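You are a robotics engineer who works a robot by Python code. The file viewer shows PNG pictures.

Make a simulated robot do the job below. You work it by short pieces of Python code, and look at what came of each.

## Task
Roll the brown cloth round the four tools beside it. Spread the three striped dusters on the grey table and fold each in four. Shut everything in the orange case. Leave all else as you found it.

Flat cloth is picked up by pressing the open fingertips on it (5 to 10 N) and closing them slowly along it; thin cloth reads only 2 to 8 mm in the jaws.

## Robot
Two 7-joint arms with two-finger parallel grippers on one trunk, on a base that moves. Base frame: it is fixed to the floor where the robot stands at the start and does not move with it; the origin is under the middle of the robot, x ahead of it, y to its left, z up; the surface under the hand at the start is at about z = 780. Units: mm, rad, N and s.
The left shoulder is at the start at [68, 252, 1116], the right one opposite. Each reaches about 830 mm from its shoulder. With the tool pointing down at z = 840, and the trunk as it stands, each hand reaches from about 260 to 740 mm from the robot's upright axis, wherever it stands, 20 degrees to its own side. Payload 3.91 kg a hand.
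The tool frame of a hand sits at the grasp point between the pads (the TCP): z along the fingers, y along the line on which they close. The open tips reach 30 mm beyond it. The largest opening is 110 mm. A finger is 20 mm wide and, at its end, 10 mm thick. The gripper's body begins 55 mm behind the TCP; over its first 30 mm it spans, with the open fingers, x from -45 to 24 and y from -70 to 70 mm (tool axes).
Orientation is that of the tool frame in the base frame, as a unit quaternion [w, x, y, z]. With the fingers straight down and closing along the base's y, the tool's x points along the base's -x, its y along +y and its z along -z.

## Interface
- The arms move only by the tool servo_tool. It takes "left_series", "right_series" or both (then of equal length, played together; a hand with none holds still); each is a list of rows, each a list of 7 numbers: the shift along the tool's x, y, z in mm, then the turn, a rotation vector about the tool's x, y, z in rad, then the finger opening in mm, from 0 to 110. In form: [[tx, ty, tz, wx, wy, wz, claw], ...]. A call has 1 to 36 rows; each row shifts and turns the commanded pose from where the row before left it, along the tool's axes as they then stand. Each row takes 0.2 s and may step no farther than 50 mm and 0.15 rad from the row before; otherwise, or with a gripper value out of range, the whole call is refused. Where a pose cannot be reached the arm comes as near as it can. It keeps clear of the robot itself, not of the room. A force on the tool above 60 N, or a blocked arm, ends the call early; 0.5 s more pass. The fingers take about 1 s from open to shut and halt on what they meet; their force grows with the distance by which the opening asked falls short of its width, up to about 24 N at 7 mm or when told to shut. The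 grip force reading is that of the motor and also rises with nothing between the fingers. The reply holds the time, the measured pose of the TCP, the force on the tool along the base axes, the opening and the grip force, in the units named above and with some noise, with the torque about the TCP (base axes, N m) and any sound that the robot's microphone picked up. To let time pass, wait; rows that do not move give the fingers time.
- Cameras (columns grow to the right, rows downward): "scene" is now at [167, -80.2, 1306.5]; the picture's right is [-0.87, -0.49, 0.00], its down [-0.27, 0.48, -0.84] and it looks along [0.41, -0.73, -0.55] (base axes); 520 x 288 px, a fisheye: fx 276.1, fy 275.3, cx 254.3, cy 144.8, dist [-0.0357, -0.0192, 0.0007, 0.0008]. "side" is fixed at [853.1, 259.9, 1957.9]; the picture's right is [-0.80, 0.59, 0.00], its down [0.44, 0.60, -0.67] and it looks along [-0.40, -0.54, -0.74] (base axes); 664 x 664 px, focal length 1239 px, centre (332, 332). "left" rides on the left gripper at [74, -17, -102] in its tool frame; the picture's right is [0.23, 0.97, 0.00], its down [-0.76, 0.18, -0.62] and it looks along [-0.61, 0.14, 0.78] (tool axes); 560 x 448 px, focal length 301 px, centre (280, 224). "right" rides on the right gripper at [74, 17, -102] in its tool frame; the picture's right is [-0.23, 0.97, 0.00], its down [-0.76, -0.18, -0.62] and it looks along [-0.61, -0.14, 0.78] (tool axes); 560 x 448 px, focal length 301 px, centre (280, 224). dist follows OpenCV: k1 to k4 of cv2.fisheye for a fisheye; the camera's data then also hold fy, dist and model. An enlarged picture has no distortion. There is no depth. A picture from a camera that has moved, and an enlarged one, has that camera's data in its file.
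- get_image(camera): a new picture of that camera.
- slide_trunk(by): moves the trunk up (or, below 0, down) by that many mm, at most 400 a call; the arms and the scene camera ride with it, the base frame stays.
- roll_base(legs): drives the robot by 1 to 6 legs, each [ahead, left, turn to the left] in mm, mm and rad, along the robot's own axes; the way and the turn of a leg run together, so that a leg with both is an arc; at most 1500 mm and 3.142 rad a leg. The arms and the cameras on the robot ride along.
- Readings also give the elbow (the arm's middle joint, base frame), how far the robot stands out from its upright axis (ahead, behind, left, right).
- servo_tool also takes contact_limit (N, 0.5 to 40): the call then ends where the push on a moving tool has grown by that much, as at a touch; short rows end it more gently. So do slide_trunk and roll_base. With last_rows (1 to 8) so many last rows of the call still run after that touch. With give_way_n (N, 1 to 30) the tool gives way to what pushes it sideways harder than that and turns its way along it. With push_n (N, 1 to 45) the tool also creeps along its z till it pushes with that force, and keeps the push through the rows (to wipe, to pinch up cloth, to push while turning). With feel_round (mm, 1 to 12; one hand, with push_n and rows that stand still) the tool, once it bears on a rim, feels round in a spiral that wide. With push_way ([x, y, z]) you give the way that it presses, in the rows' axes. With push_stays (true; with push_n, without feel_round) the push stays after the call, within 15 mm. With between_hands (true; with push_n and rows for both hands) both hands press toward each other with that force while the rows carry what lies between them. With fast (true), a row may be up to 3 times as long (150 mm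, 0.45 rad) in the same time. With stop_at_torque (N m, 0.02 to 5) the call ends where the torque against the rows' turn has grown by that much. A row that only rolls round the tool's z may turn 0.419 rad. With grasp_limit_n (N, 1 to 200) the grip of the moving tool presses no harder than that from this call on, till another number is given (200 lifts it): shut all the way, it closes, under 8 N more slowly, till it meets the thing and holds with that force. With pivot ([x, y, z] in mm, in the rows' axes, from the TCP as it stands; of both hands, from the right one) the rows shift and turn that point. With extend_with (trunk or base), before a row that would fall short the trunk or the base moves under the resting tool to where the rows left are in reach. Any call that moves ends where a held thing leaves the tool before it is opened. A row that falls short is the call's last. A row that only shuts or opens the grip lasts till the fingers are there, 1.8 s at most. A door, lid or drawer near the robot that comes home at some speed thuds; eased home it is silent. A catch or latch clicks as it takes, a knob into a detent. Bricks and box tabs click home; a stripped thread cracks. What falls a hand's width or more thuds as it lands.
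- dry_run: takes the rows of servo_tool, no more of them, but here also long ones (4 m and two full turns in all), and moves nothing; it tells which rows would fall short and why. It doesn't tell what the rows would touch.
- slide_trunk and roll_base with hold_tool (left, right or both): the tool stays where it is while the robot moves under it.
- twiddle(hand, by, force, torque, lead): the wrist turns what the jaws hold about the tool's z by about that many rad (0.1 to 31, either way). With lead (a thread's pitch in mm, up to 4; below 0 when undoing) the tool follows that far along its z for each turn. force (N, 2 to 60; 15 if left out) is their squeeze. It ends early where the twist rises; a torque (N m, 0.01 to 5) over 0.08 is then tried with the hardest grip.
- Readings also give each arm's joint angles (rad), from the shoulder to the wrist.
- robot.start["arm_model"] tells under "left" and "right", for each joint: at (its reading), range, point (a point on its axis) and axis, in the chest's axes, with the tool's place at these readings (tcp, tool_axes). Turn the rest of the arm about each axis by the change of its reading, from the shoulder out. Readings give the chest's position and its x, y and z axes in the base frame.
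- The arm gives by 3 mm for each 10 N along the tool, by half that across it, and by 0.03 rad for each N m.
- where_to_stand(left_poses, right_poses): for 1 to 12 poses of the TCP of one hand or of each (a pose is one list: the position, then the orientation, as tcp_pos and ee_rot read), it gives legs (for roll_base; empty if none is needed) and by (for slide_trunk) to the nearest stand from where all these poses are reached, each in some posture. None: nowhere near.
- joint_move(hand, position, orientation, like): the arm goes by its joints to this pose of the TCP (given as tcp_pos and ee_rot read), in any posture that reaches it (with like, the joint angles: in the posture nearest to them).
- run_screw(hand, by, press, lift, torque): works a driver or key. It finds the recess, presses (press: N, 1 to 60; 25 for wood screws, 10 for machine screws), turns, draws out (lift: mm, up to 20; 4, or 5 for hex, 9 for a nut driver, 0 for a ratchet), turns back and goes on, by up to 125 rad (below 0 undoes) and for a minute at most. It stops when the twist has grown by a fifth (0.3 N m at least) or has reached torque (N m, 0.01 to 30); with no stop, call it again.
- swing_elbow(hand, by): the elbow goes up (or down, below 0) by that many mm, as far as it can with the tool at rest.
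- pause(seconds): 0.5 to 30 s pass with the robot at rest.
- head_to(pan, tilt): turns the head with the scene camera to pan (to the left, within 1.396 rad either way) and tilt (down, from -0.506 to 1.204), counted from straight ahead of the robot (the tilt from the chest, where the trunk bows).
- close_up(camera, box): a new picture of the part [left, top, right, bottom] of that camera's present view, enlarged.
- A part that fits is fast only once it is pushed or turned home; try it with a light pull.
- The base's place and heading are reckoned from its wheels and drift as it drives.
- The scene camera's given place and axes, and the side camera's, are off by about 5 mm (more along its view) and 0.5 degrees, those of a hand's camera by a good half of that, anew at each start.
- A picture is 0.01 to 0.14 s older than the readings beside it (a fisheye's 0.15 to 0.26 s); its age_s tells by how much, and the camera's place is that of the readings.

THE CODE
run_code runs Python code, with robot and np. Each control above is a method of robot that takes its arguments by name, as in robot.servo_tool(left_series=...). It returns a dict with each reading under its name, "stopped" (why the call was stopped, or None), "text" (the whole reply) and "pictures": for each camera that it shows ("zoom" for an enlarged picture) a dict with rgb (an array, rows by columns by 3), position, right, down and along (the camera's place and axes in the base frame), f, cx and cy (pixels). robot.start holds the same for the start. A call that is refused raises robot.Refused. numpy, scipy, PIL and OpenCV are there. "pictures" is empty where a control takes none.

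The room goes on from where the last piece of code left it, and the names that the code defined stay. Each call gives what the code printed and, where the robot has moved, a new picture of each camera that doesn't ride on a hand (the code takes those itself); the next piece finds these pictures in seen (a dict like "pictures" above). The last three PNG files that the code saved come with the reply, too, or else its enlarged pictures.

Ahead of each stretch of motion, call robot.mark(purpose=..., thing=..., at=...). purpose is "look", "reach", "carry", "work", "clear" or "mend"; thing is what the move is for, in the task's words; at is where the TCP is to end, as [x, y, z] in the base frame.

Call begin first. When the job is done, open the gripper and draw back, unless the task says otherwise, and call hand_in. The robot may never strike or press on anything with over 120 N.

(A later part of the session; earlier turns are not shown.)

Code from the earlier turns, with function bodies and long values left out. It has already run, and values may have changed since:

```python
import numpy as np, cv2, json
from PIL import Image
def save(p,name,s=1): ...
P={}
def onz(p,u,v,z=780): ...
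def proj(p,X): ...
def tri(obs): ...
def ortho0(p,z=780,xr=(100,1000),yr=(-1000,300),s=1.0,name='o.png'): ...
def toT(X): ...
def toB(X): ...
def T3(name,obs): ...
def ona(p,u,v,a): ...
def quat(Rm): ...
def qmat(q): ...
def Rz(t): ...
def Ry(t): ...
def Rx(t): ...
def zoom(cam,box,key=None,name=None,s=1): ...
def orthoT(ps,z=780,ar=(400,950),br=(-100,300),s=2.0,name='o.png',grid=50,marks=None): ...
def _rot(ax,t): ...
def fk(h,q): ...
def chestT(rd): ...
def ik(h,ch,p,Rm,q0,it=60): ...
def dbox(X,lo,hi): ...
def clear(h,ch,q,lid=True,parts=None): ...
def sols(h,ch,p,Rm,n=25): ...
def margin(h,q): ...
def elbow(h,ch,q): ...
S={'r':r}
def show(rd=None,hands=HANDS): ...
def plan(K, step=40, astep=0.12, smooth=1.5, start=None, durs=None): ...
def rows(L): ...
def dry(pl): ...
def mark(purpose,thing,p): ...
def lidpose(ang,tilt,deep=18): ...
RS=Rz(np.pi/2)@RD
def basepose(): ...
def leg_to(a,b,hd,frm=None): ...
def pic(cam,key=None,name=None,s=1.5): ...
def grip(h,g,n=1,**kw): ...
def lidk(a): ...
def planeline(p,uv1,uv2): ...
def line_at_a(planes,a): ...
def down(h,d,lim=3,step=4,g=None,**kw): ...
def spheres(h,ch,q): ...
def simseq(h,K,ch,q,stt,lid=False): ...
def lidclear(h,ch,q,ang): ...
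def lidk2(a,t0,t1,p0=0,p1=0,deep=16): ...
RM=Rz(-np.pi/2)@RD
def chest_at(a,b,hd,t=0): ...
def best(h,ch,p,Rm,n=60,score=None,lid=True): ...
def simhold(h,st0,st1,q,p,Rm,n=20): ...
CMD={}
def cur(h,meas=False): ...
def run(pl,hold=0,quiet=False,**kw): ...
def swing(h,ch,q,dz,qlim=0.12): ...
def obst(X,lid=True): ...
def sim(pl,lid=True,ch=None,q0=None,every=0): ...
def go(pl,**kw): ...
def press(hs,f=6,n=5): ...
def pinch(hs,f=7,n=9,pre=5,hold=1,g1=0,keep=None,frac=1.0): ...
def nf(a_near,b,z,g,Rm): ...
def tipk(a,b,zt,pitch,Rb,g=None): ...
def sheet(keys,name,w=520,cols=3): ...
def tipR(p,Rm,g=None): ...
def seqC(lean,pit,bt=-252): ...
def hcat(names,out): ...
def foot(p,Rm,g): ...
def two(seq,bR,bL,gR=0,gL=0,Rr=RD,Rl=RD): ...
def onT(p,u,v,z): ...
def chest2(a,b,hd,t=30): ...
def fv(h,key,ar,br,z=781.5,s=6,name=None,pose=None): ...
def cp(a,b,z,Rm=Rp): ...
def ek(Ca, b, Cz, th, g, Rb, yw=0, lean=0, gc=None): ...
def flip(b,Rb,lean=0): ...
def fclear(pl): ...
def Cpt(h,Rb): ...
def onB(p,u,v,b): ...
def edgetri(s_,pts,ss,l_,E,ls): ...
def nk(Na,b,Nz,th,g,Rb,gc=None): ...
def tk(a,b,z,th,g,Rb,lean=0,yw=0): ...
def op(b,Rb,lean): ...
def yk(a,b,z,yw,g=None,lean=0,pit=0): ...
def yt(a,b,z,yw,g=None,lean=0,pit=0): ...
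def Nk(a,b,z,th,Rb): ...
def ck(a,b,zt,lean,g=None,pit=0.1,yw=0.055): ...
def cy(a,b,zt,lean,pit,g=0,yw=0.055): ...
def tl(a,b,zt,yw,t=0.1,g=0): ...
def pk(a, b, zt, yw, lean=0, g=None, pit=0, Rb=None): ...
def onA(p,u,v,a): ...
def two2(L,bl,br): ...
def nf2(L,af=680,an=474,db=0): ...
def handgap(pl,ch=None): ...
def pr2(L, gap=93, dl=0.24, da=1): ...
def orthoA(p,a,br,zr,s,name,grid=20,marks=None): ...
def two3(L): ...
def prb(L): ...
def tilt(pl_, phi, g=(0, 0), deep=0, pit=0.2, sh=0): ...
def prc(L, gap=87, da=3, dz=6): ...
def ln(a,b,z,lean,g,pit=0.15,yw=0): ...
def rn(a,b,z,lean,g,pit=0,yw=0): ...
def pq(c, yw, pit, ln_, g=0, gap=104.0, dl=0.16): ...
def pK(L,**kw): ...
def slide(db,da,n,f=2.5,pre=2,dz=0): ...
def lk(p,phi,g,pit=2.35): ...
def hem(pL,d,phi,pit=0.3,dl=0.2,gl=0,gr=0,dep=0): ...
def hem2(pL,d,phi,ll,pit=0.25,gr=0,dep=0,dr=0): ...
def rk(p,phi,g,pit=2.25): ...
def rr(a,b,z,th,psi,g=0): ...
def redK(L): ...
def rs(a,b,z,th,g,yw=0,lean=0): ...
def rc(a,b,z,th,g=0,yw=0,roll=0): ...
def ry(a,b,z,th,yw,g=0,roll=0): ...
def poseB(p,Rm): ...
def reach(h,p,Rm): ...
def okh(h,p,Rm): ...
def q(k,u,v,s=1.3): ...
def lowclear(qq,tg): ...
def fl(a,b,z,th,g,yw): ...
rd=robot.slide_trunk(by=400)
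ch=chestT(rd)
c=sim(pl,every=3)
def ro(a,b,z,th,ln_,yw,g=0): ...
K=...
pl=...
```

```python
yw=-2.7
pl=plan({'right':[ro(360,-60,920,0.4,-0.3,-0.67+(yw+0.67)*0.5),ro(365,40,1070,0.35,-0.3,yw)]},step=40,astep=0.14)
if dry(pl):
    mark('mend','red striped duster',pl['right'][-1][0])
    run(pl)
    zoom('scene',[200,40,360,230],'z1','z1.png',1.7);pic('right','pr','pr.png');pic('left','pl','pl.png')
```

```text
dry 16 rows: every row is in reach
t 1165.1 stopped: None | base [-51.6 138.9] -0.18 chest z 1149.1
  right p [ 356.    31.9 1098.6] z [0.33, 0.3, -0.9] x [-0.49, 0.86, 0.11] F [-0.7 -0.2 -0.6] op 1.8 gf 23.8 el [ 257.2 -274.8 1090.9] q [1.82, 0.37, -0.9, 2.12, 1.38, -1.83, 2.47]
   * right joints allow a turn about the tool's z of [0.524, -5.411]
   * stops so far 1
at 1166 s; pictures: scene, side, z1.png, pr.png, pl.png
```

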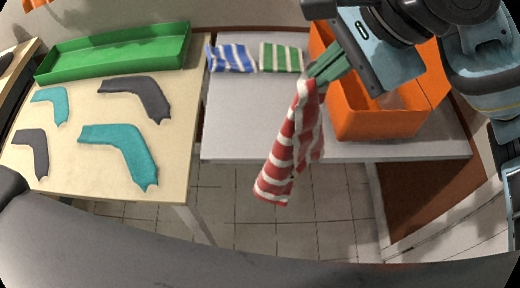

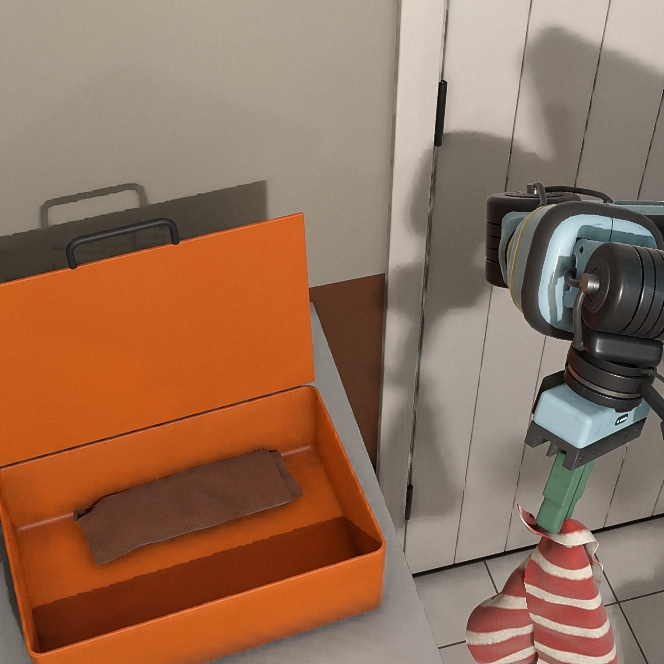

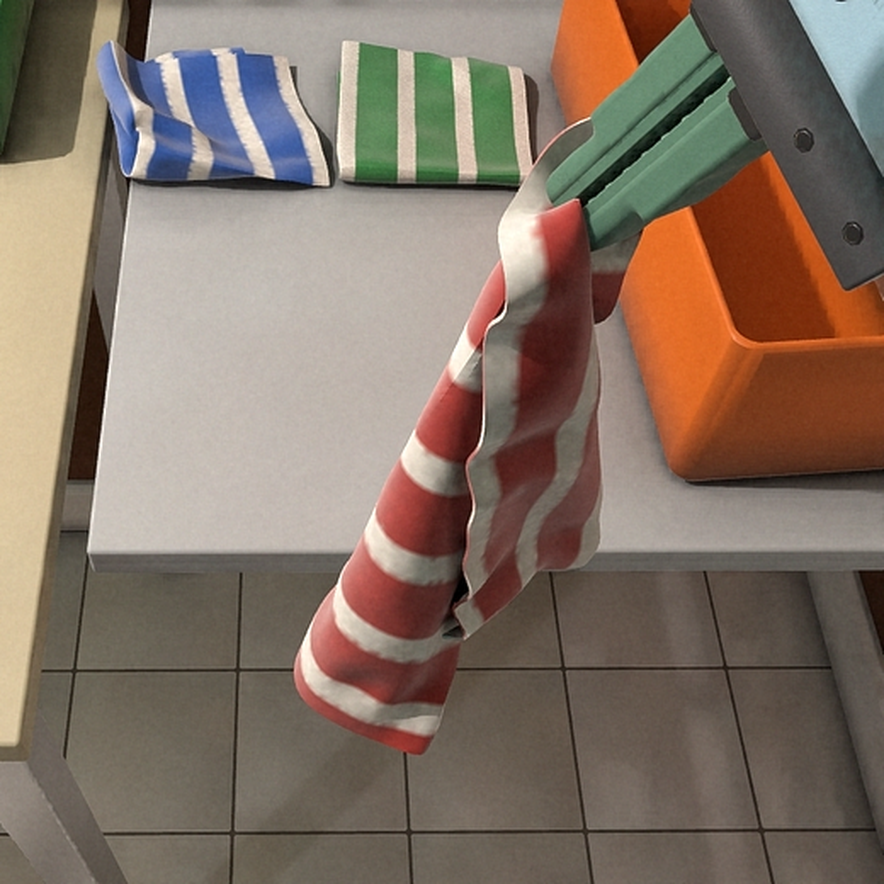

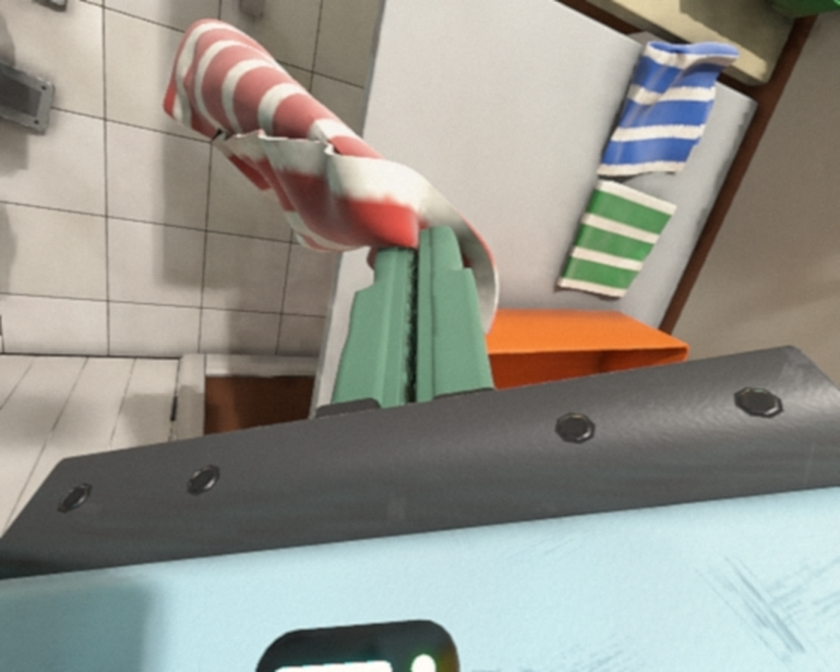

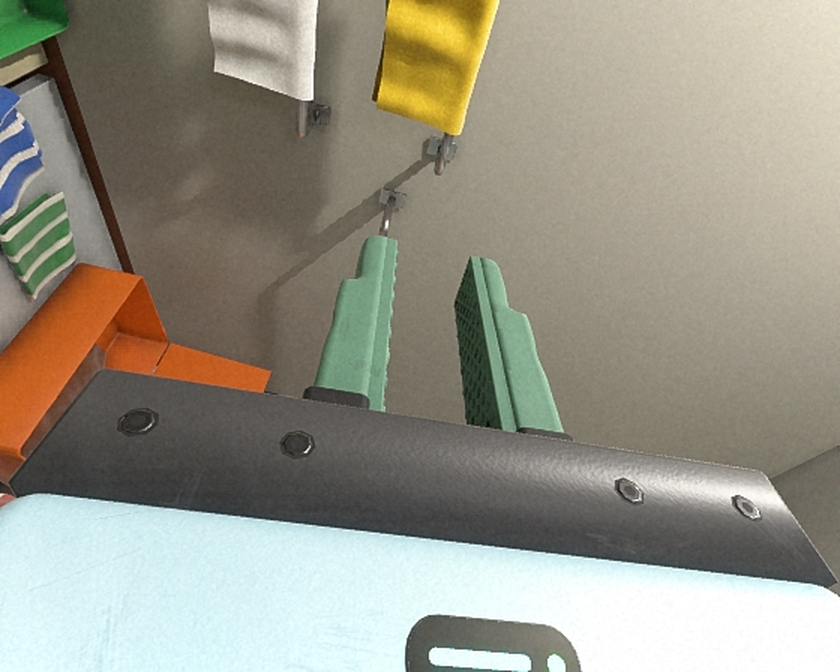

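```python
zoom('right',[100,5,260,165],'z2','z2.png',1.7)
zoom('scene',[262,135,322,205],'z3','z3.png',1.7)
zoom('side',[450,490,630,664],'sz','sz.png',1.3)
```

```text
at 1168 s; pictures: z2.png, z3.png, sz.png
```

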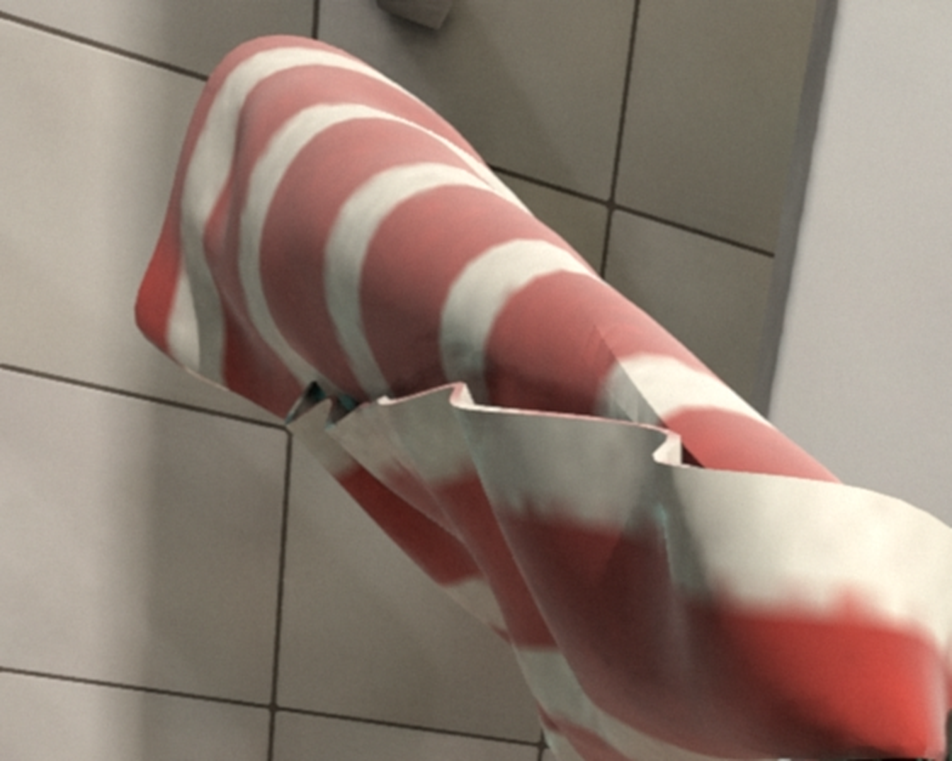

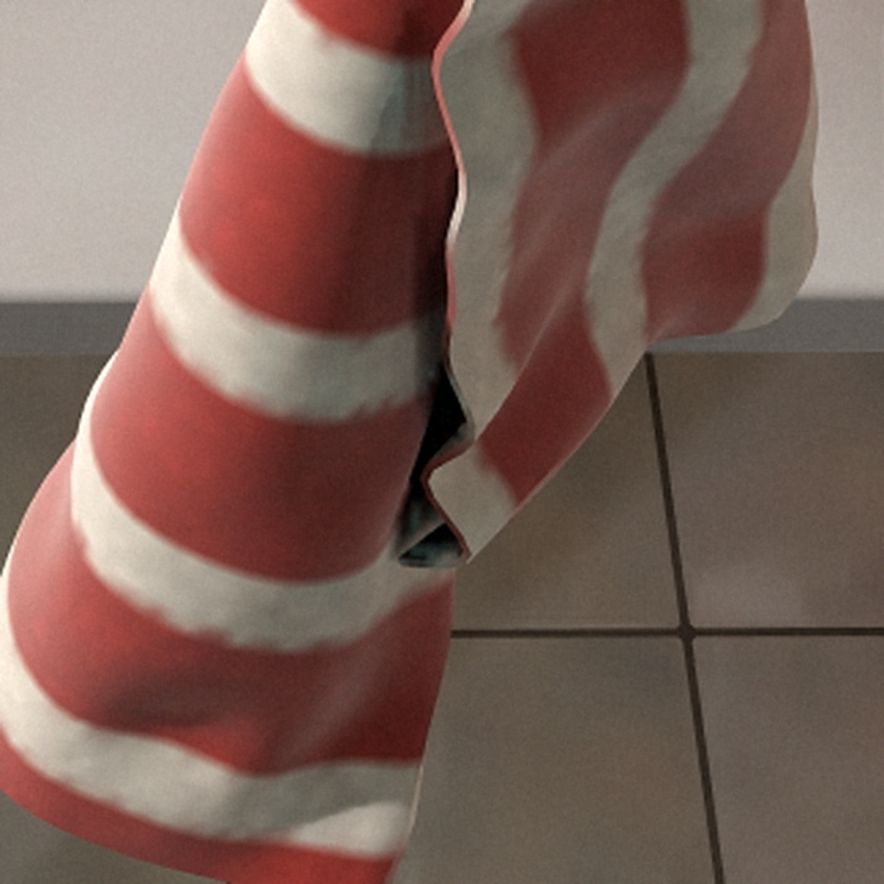

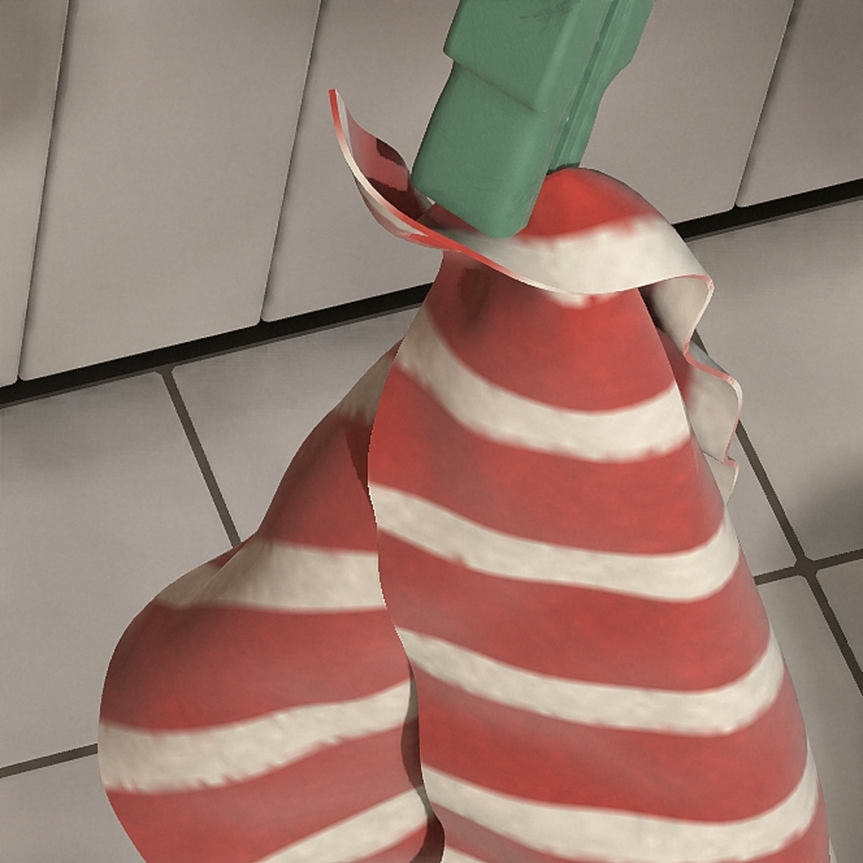

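```python
T3('W2',[q('z3',469,561,1.7),q('z2',288,424,1.7)])
T3('W2 kink',[q('z3',426,480,1.7),q('z2',330,398,1.7)])
T3('kink2',[q('z3',470,432,1.7),q('z2',330,432,1.7)])
T3('edge mid',[q('z3',436,62,1.7),q('z2',462,385,1.7)])
T3('hem red start',[q('z3',518,508,1.7),q('z2',337,480,1.7)])
T3('hem w1',[q('z3',610,400,1.7),q('z2',440,585,1.7)])
T3('R2',[q('z1',426,753,1.7),q('z2',137,320,1.7)])
T3('lobe tip',[q('z1',294,680,1.7),q('z2',275,36,1.7)])
T3('lobe w5',[q('z3',398,565,1.7),q('z2',303,390,1.7)])
T3('W1',[q('sz',333,92,1.3),q('z1',592,120,1.7)])
```

```text
W2 [301.8  56.2 934.6] [2.9 2.9]
W2 kink [307.4  61.9 945.4] [2.7 2.7]
kink2 [307.3  57.8 957.3] [2.3 2.3]
edge mid [ 318.4   68.  1018.3] [2.5 2.5]
hem red start [309.5  49.1 932.9] [2.9 2.9]
hem w1 [327.4  34.5 926.4] [2.8 2.8]
R2 [278.9  70.9 887.5] [1.7 1.7]
lobe tip [299.6 118.2 907.9] [2.9 2.9]
lobe w5 [304.2  62.7 928.1] [1.8 1.8]
W1 [ 393.5   27.1 1085.6] [6.8 6.8]
at 1168 s; pictures: none, as the robot has not moved
```

```python
tg=pk(350,235,930,-0.0,0.85,50,0.45,Rb=RM)
qq,ok=ik('left',chestT(S['r']),tg[0],tg[1],[2.05,0.85,-1.85,2.2,1.2,-0.9,0.1]);print(qq.round(2),ok,elbow('left',chestT(S['r']),qq),clear('left',chestT(S['r']),qq))
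pb=poseB(tg[0],tg[1])
mark('mend','red striped duster',tg[0])
try:
    rd=robot.joint_move(hand='left',position=pb[:3],orientation=pb[3:],like=[float(x) for x in qq]);S['r']=rd;CMD.pop('left',None);show(rd,['left'])
    pic('left','pl','pl.png');zoom('scene',[200,40,360,230],'z1','z1.png',1.7)
except robot.Refused as e: print(e)
```

```text
[ 2.1  1.4 -2.   2.5  1.2 -0.4 -0.5] False [ 193.   680.3 1135.3] (140, 'cream', 'cam')
it found no way there; nothing moved
at 1168 s; pictures: scene, side
```

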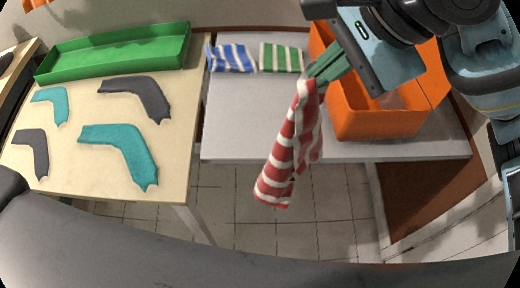

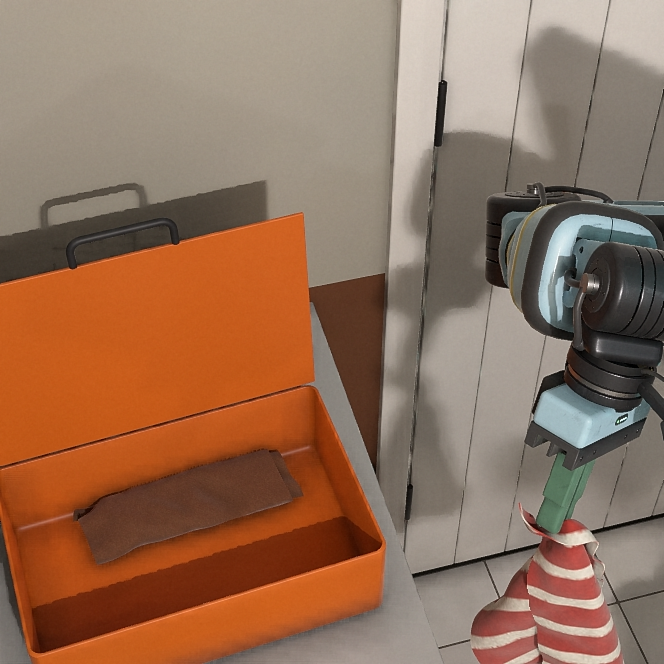

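```python
tg=pk(405,225,930,0.0,0.7,50,0.2,Rb=RM)
qq,ok=ik('left',chestT(S['r']),tg[0],tg[1],[2.05,0.85,-1.85,2.2,1.2,-0.9,0.1]);print(qq.round(2),ok,elbow('left',chestT(S['r']),qq),clear('left',chestT(S['r']),qq))
pb=poseB(tg[0],tg[1])
mark('mend','red striped duster',tg[0])
try:
    rd=robot.joint_move(hand='left',position=pb[:3],orientation=pb[3:],like=[float(x) for x in qq]);S['r']=rd;CMD.pop('left',None);show(rd,['left'])
    pic('left','pl','pl.png');zoom('scene',[200,40,360,230],'z1','z1.png',1.7)
except robot.Refused as e: print(e)
```

```text
[ 2.1  1.2 -1.8  2.3  1.6 -0.7 -0.4] True [ 251.4  646.7 1144.9] (175, 'cream', 'cam')
t 1170.9 stopped: None | base [-51.6 138.9] -0.18 chest z 1148.0
  left p [399.8 244.2 952.3] z [0.15, -0.65, -0.75] x [0.13, 0.76, -0.63] F [ 0.9  0.9 -1. ] op 23.0 gf 0.1 el [ 250.4  647.1 1136.1] q [2.05, 1.22, -1.75, 2.3, 1.55, -0.72, -0.42]
   * stops so far 1
at 1171 s; pictures: scene, side, pl.png, z1.png
```

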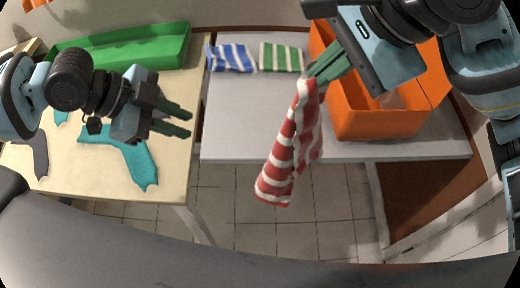

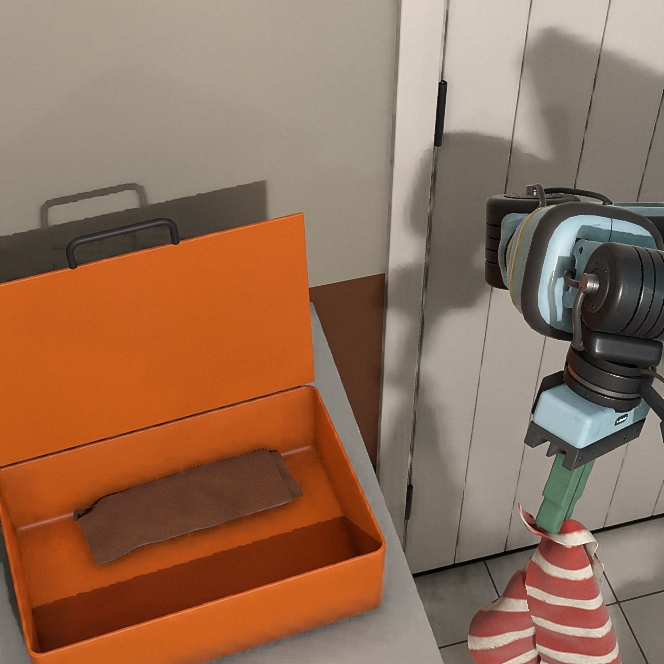

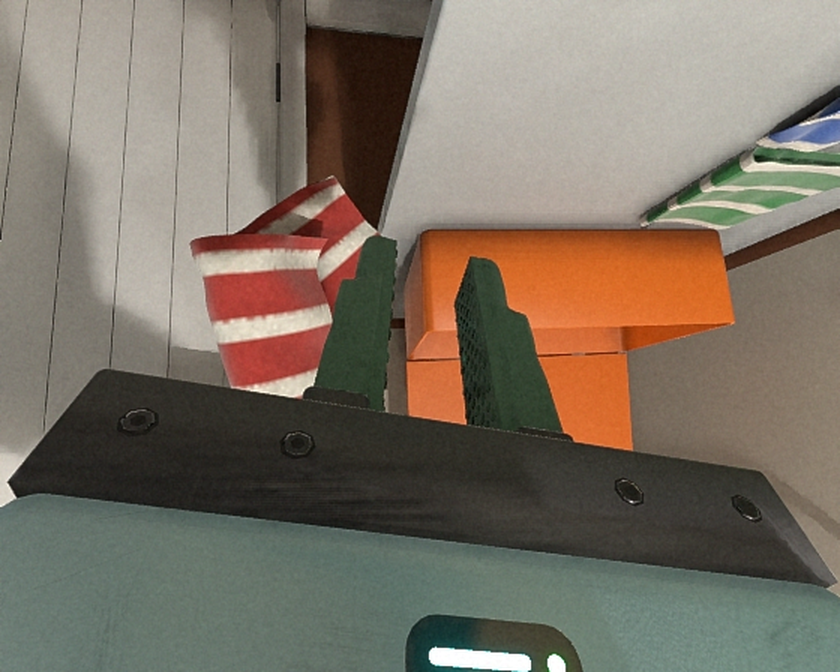

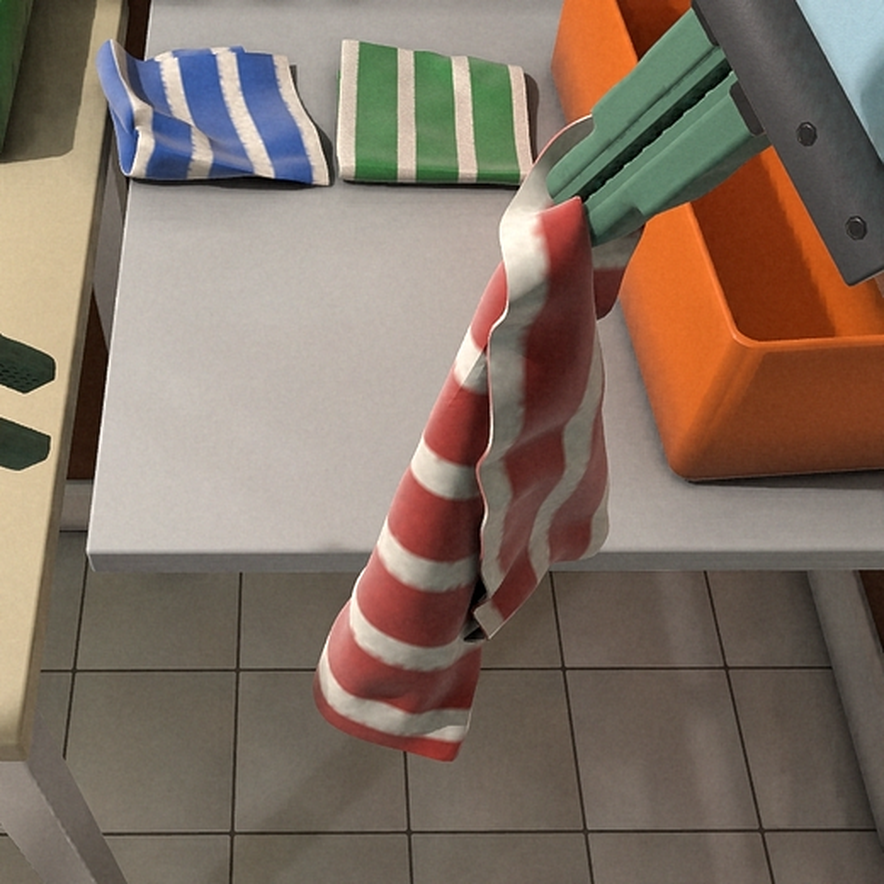

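```python
zoom('left',[110,100,270,280],'z2','z2.png',1.6);zoom('scene',[240,140,340,220],'z3','z3.png',1.7);zoom('side',[450,490,630,664],'sz','sz.png',1.3)
```

```text
at 1171 s; pictures: z2.png, z3.png, sz.png
```

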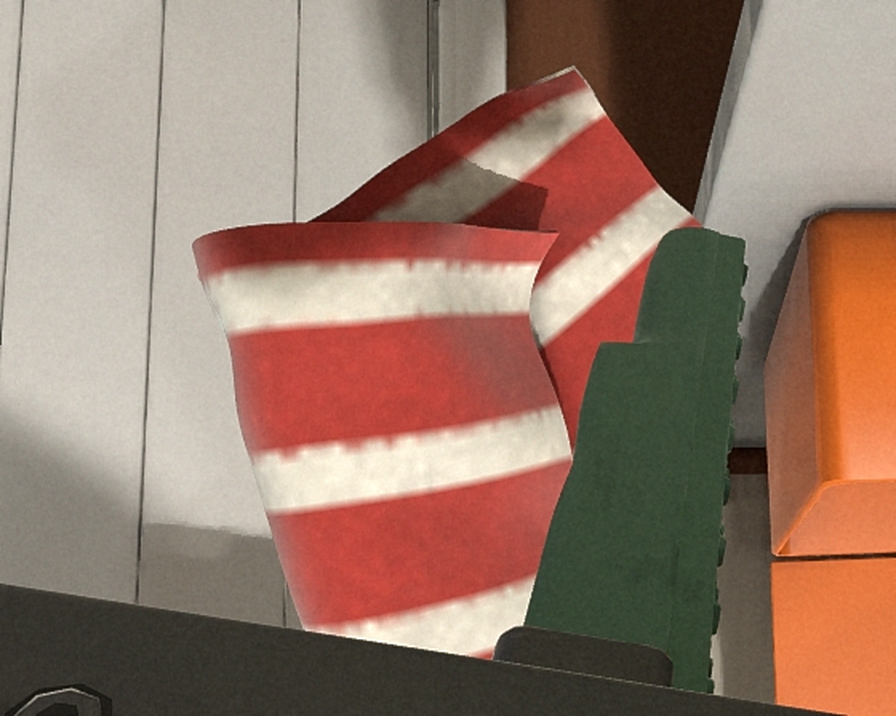

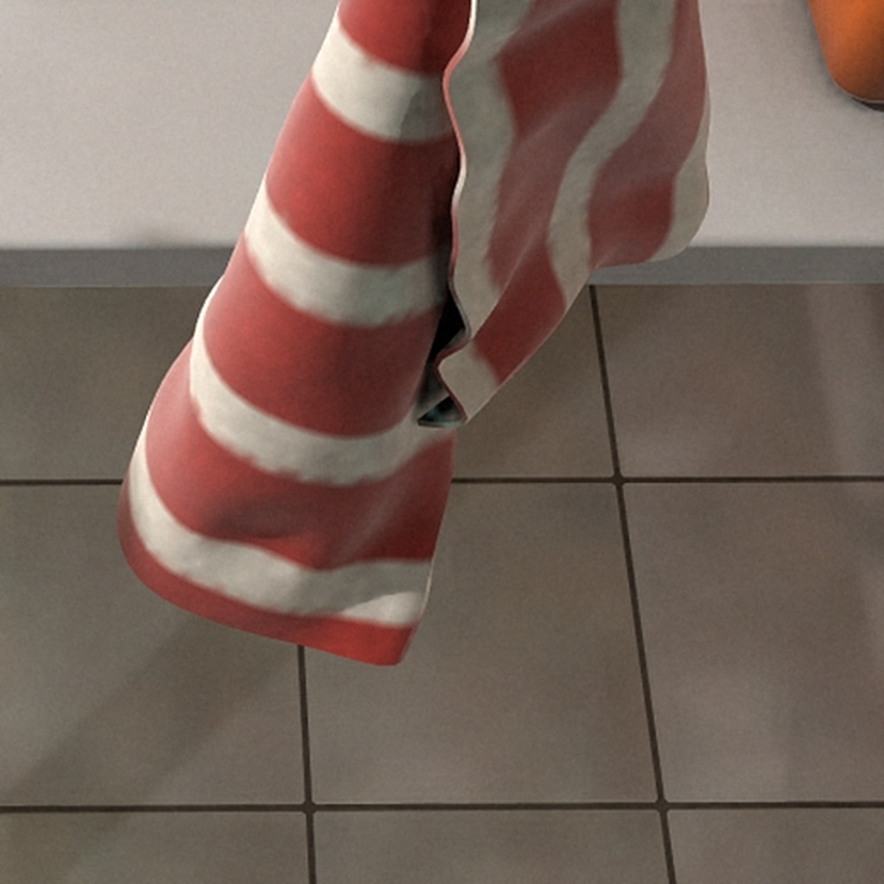

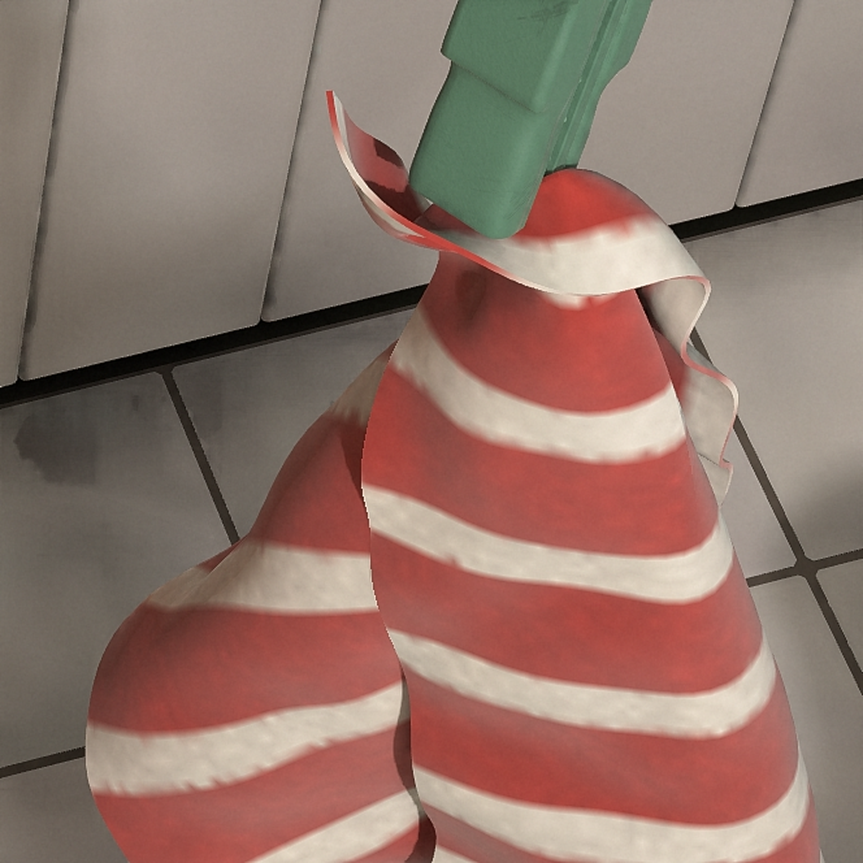

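```python
pl=plan({'right':[ro(410,30,1095,0.35,-0.3,-1.15)]},step=30,astep=0.12)
c=sim(pl)
if dry(pl):
    mark('mend','red striped duster',pl['right'][-1][0])
    run(pl,quiet=True)
    leg=leg_to(61.8,137.1,-0.178)
    mark('mend','red striped duster',pl['right'][-1][0]+[113,0,0])
    rd=robot.roll_base(legs=[leg]);S['r']=rd;CMD.clear();show(rd)
    pic('left','pl','pl.png');zoom('scene',[220,40,360,200],'z1','z1.png',1.7)
```

```text
sim right worst (168, 'lid', 'elbow', 0) arm (168, 'lid', 'elbow', 0) ok True q [1.94, 0.4, -0.96, 1.94, 1.43, -1.75, 0.8]
dry 15 rows: every row is in reach
t 1176.4 stopped: None | base [ 67.1 140.2] -0.183 chest z 1149.9
  left p [515.1 242.1 952.5] z [0.15, -0.65, -0.75] x [0.13, 0.76, -0.63] F [ 0.6 -0.1 -1.4] op 23.0 gf 0.0 el [ 365.5  646.  1138.2] q [2.05, 1.22, -1.76, 2.3, 1.54, -0.72, -0.42]
  right p [ 515.1   19.  1121.3] z [0.33, 0.29, -0.9] x [-0.82, -0.39, -0.42] F [-0.8 -0.2 -0.3] op 2.1 gf 24.4 el [ 366.7 -292.8 1143. ] q [1.99, 0.43, -1.04, 1.94, 1.47, -1.68, 0.81]
   * stops so far 1
at 1177 s; pictures: scene, side, pl.png, z1.png
```

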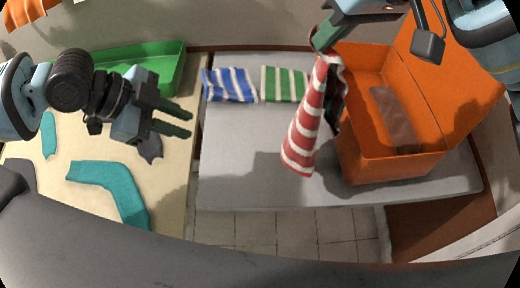

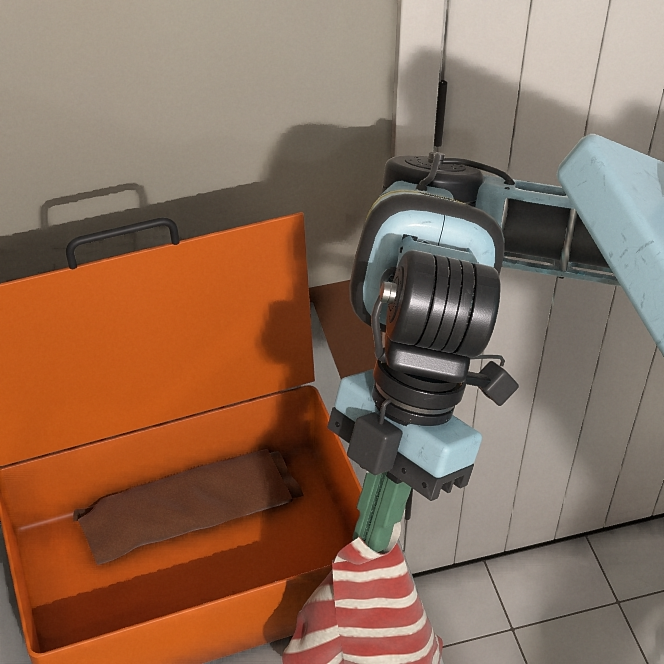

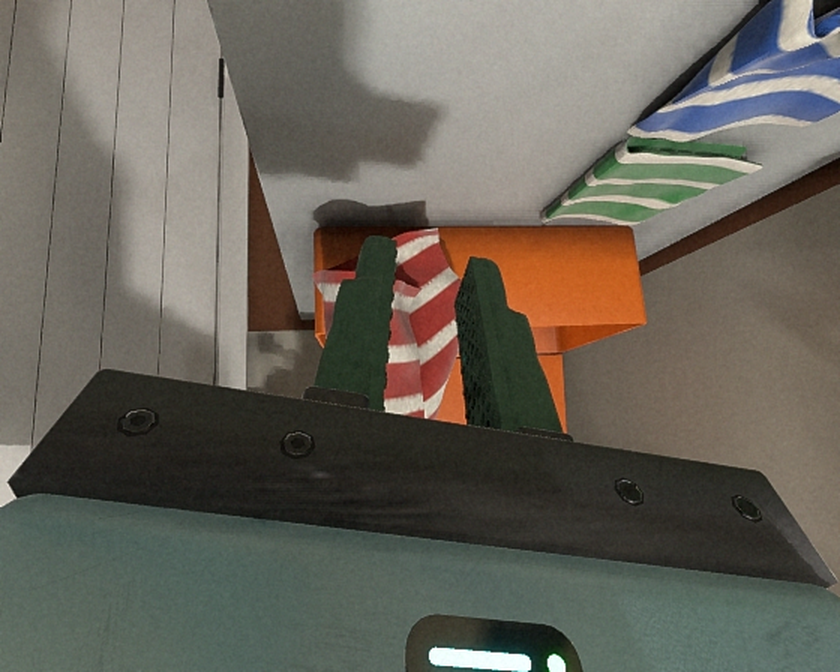

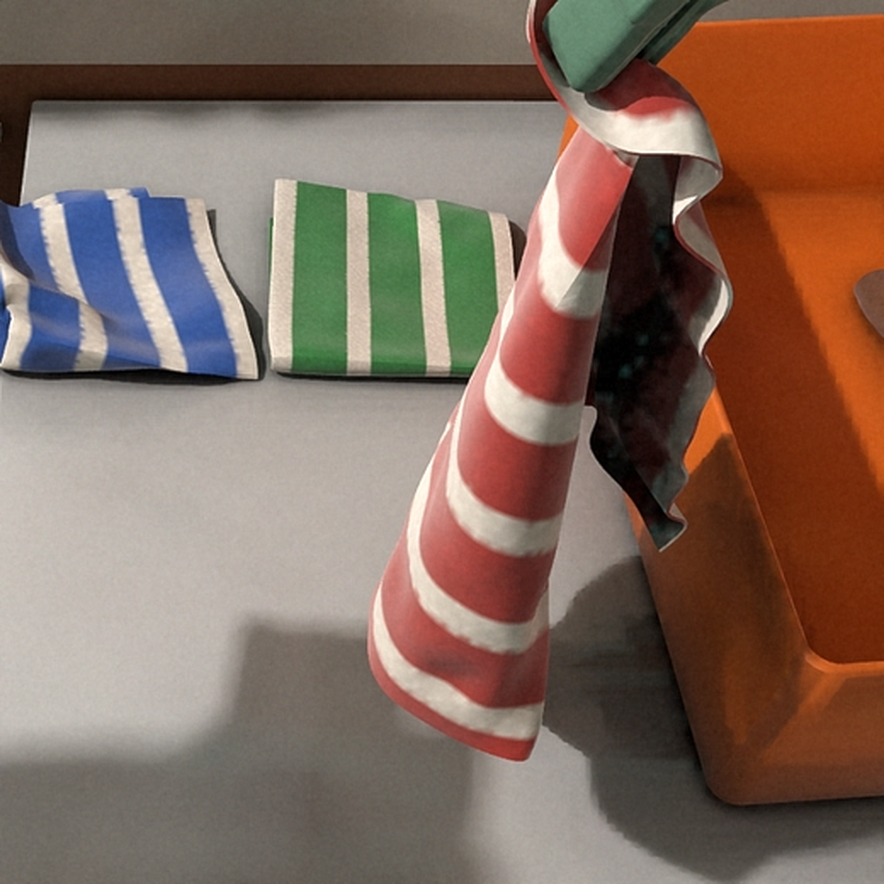

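```python
zoom('left',[195,135,335,285],'z2','z2.png',1.6);zoom('side',[270,520,450,664],'sz','sz.png',1.3);pic('right','pr','pr.png')
```

```text
at 1180 s; pictures: z2.png, sz.png, pr.png
```

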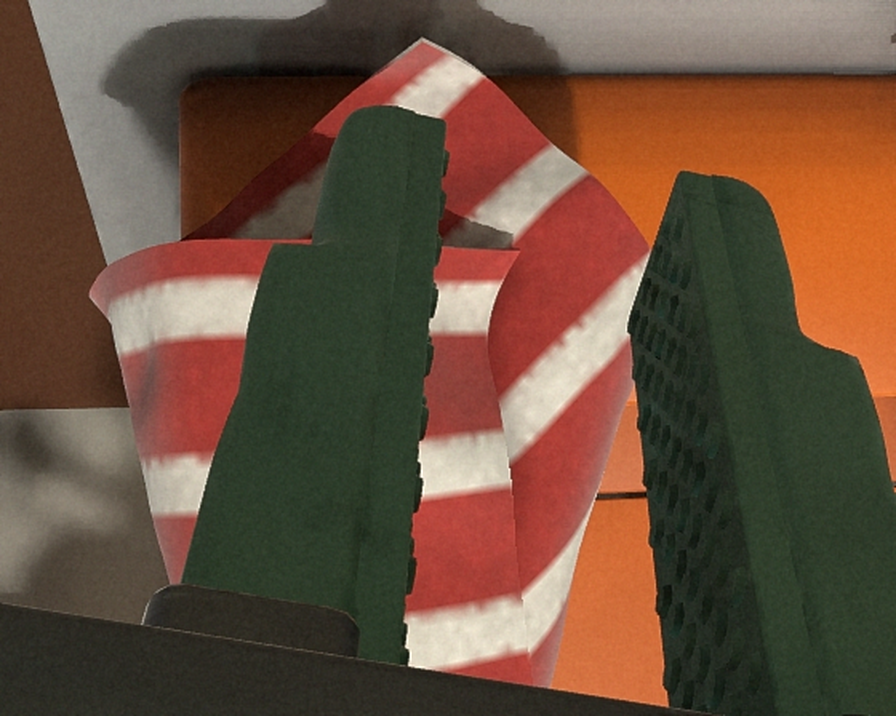

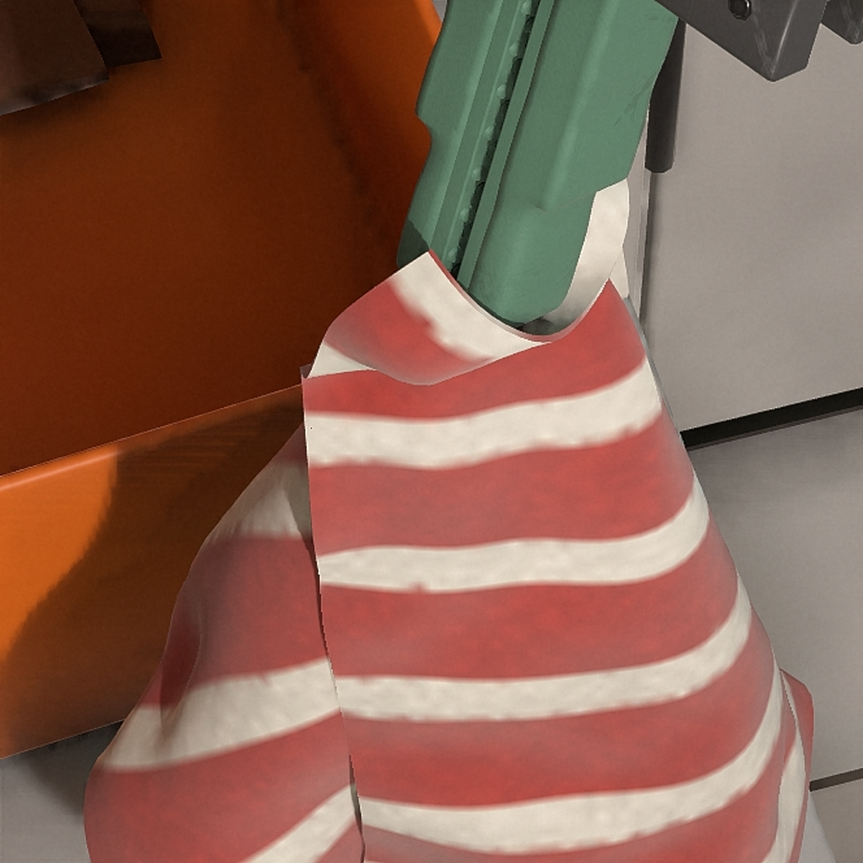

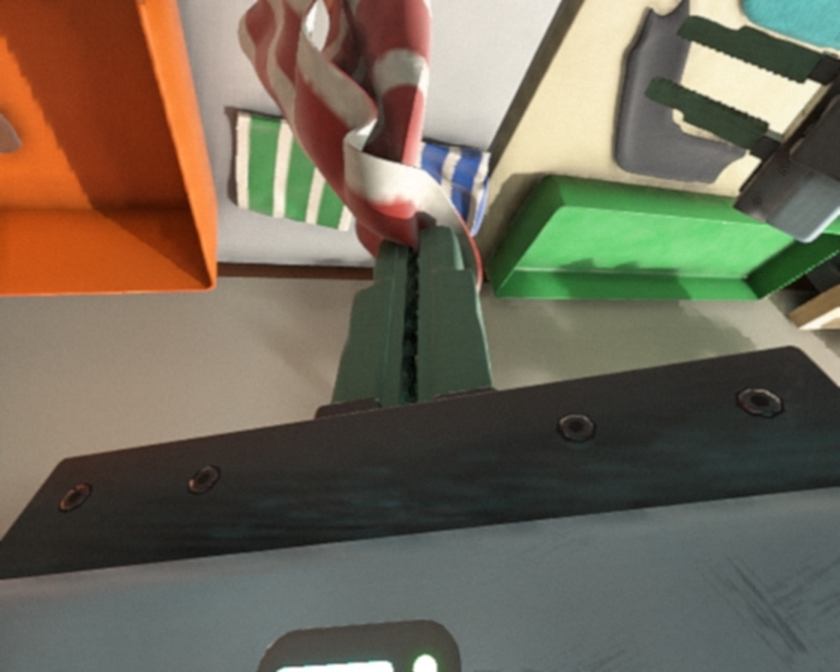

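```python
show()
print(cur('left',True)); print(cur('right',True))
```

```text
t 1176.4 stopped: None | base [ 67.1 140.2] -0.183 chest z 1149.9
  left p [515.1 242.1 952.5] z [0.15, -0.65, -0.75] x [0.13, 0.76, -0.63] F [ 0.6 -0.1 -1.4] op 23.0 gf 0.0 el [ 365.5  646.  1138.2] q [2.05, 1.22, -1.76, 2.3, 1.54, -0.72, -0.42]
  right p [ 515.1   19.  1121.3] z [0.33, 0.29, -0.9] x [-0.82, -0.39, -0.42] F [-0.8 -0.2 -0.3] op 2.1 gf 24.4 el [ 366.7 -292.8 1143. ] q [1.99, 0.43, -1.04, 1.94, 1.47, -1.68, 0.81]
   * stops so far 1
(array([515.1, 242.1, 952.5]), array([[ 0.1,  1. ,  0.2],
       [ 0.8, -0. , -0.6],
       [-0.6,  0.2, -0.7]]), 23.0)
(array([ 515.1,   19. , 1121.3]), array([[-0.8, -0.5,  0.3],
       [-0.4,  0.9,  0.3],
       [-0.4,  0.1, -0.9]]), 2.1)
at 1180 s; pictures: none, as the robot has not moved
```

```python
pic('side','s0','a.png',1.3); pic('scene','c0','b.png',2); pic('left','l0','c.png',1.5); pic('right','r0','d.png',1.5)
hcat(['c.png','d.png'],'e.png')
im=Image.open('a.png');im.save('a.png');Image.open('b.png').save('b.png');Image.open('e.png').save('e.png')
```

```text
at 1180 s; pictures: a.png, b.png, e.png
```

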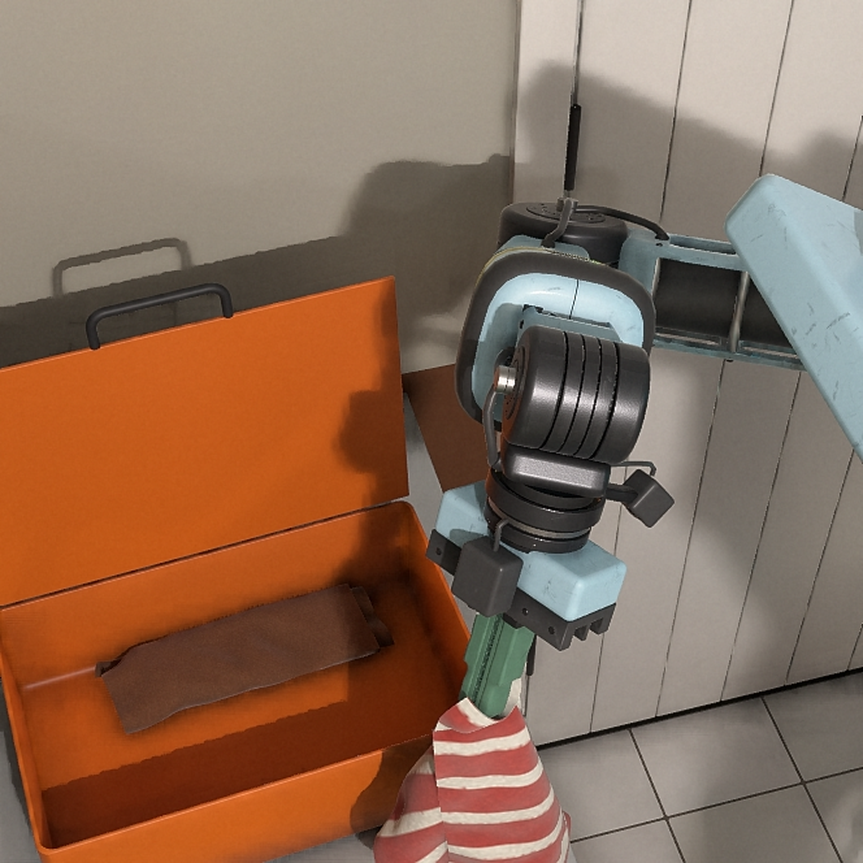

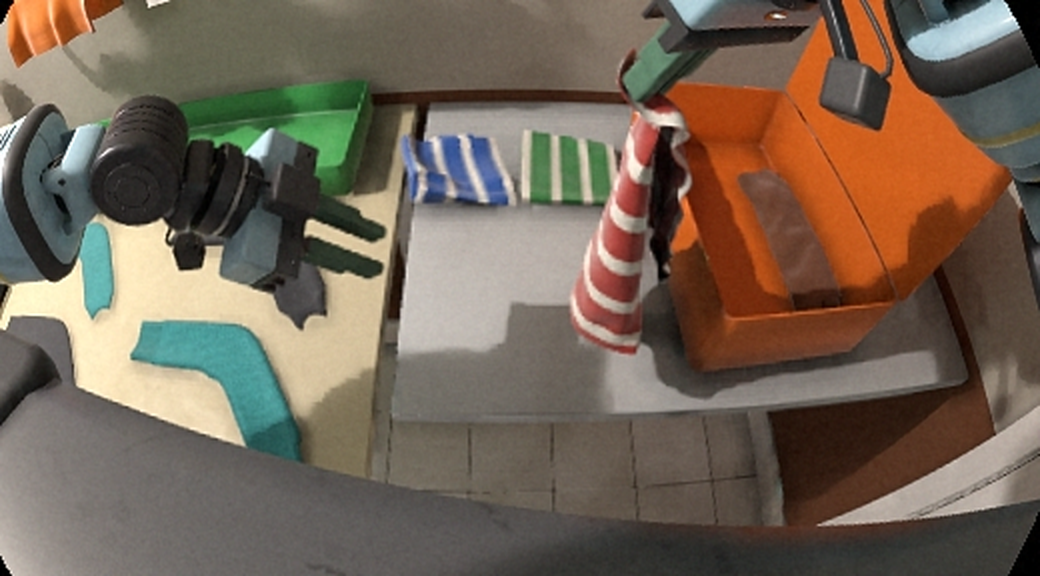

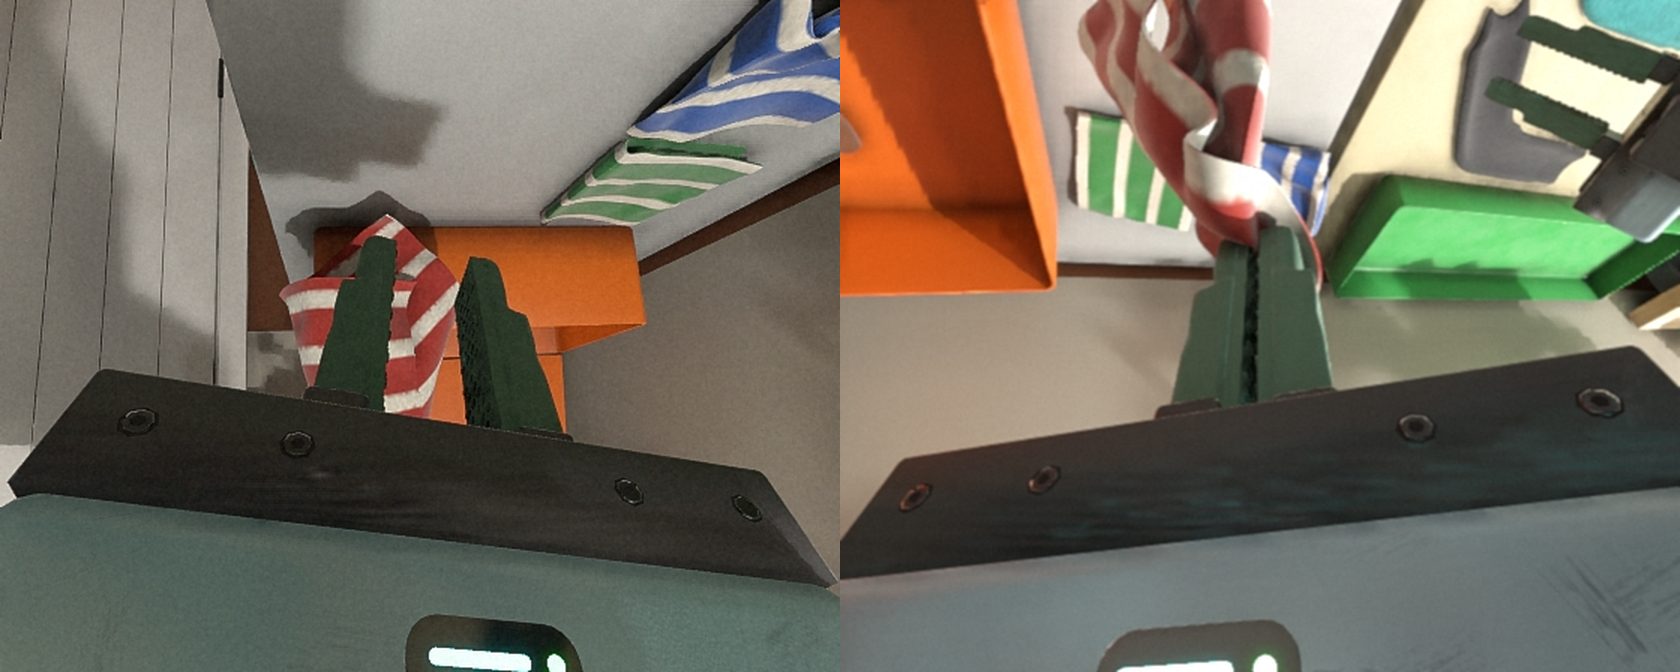

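```python
zoom('scene',[250,20,380,190],'c1','a.png',1.5)
zoom('left',[170,120,330,290],'l1','b.png',1.3)
zoom('right',[130,0,350,200],'r1','c.png',1.3)
for k in ['c1','l1','r1']: print(P[k]['rgb'].shape)
```

```text
(520, 520, 3)
(448, 560, 3)
(448, 560, 3)
at 1180 s; pictures: a.png, b.png, c.png
```

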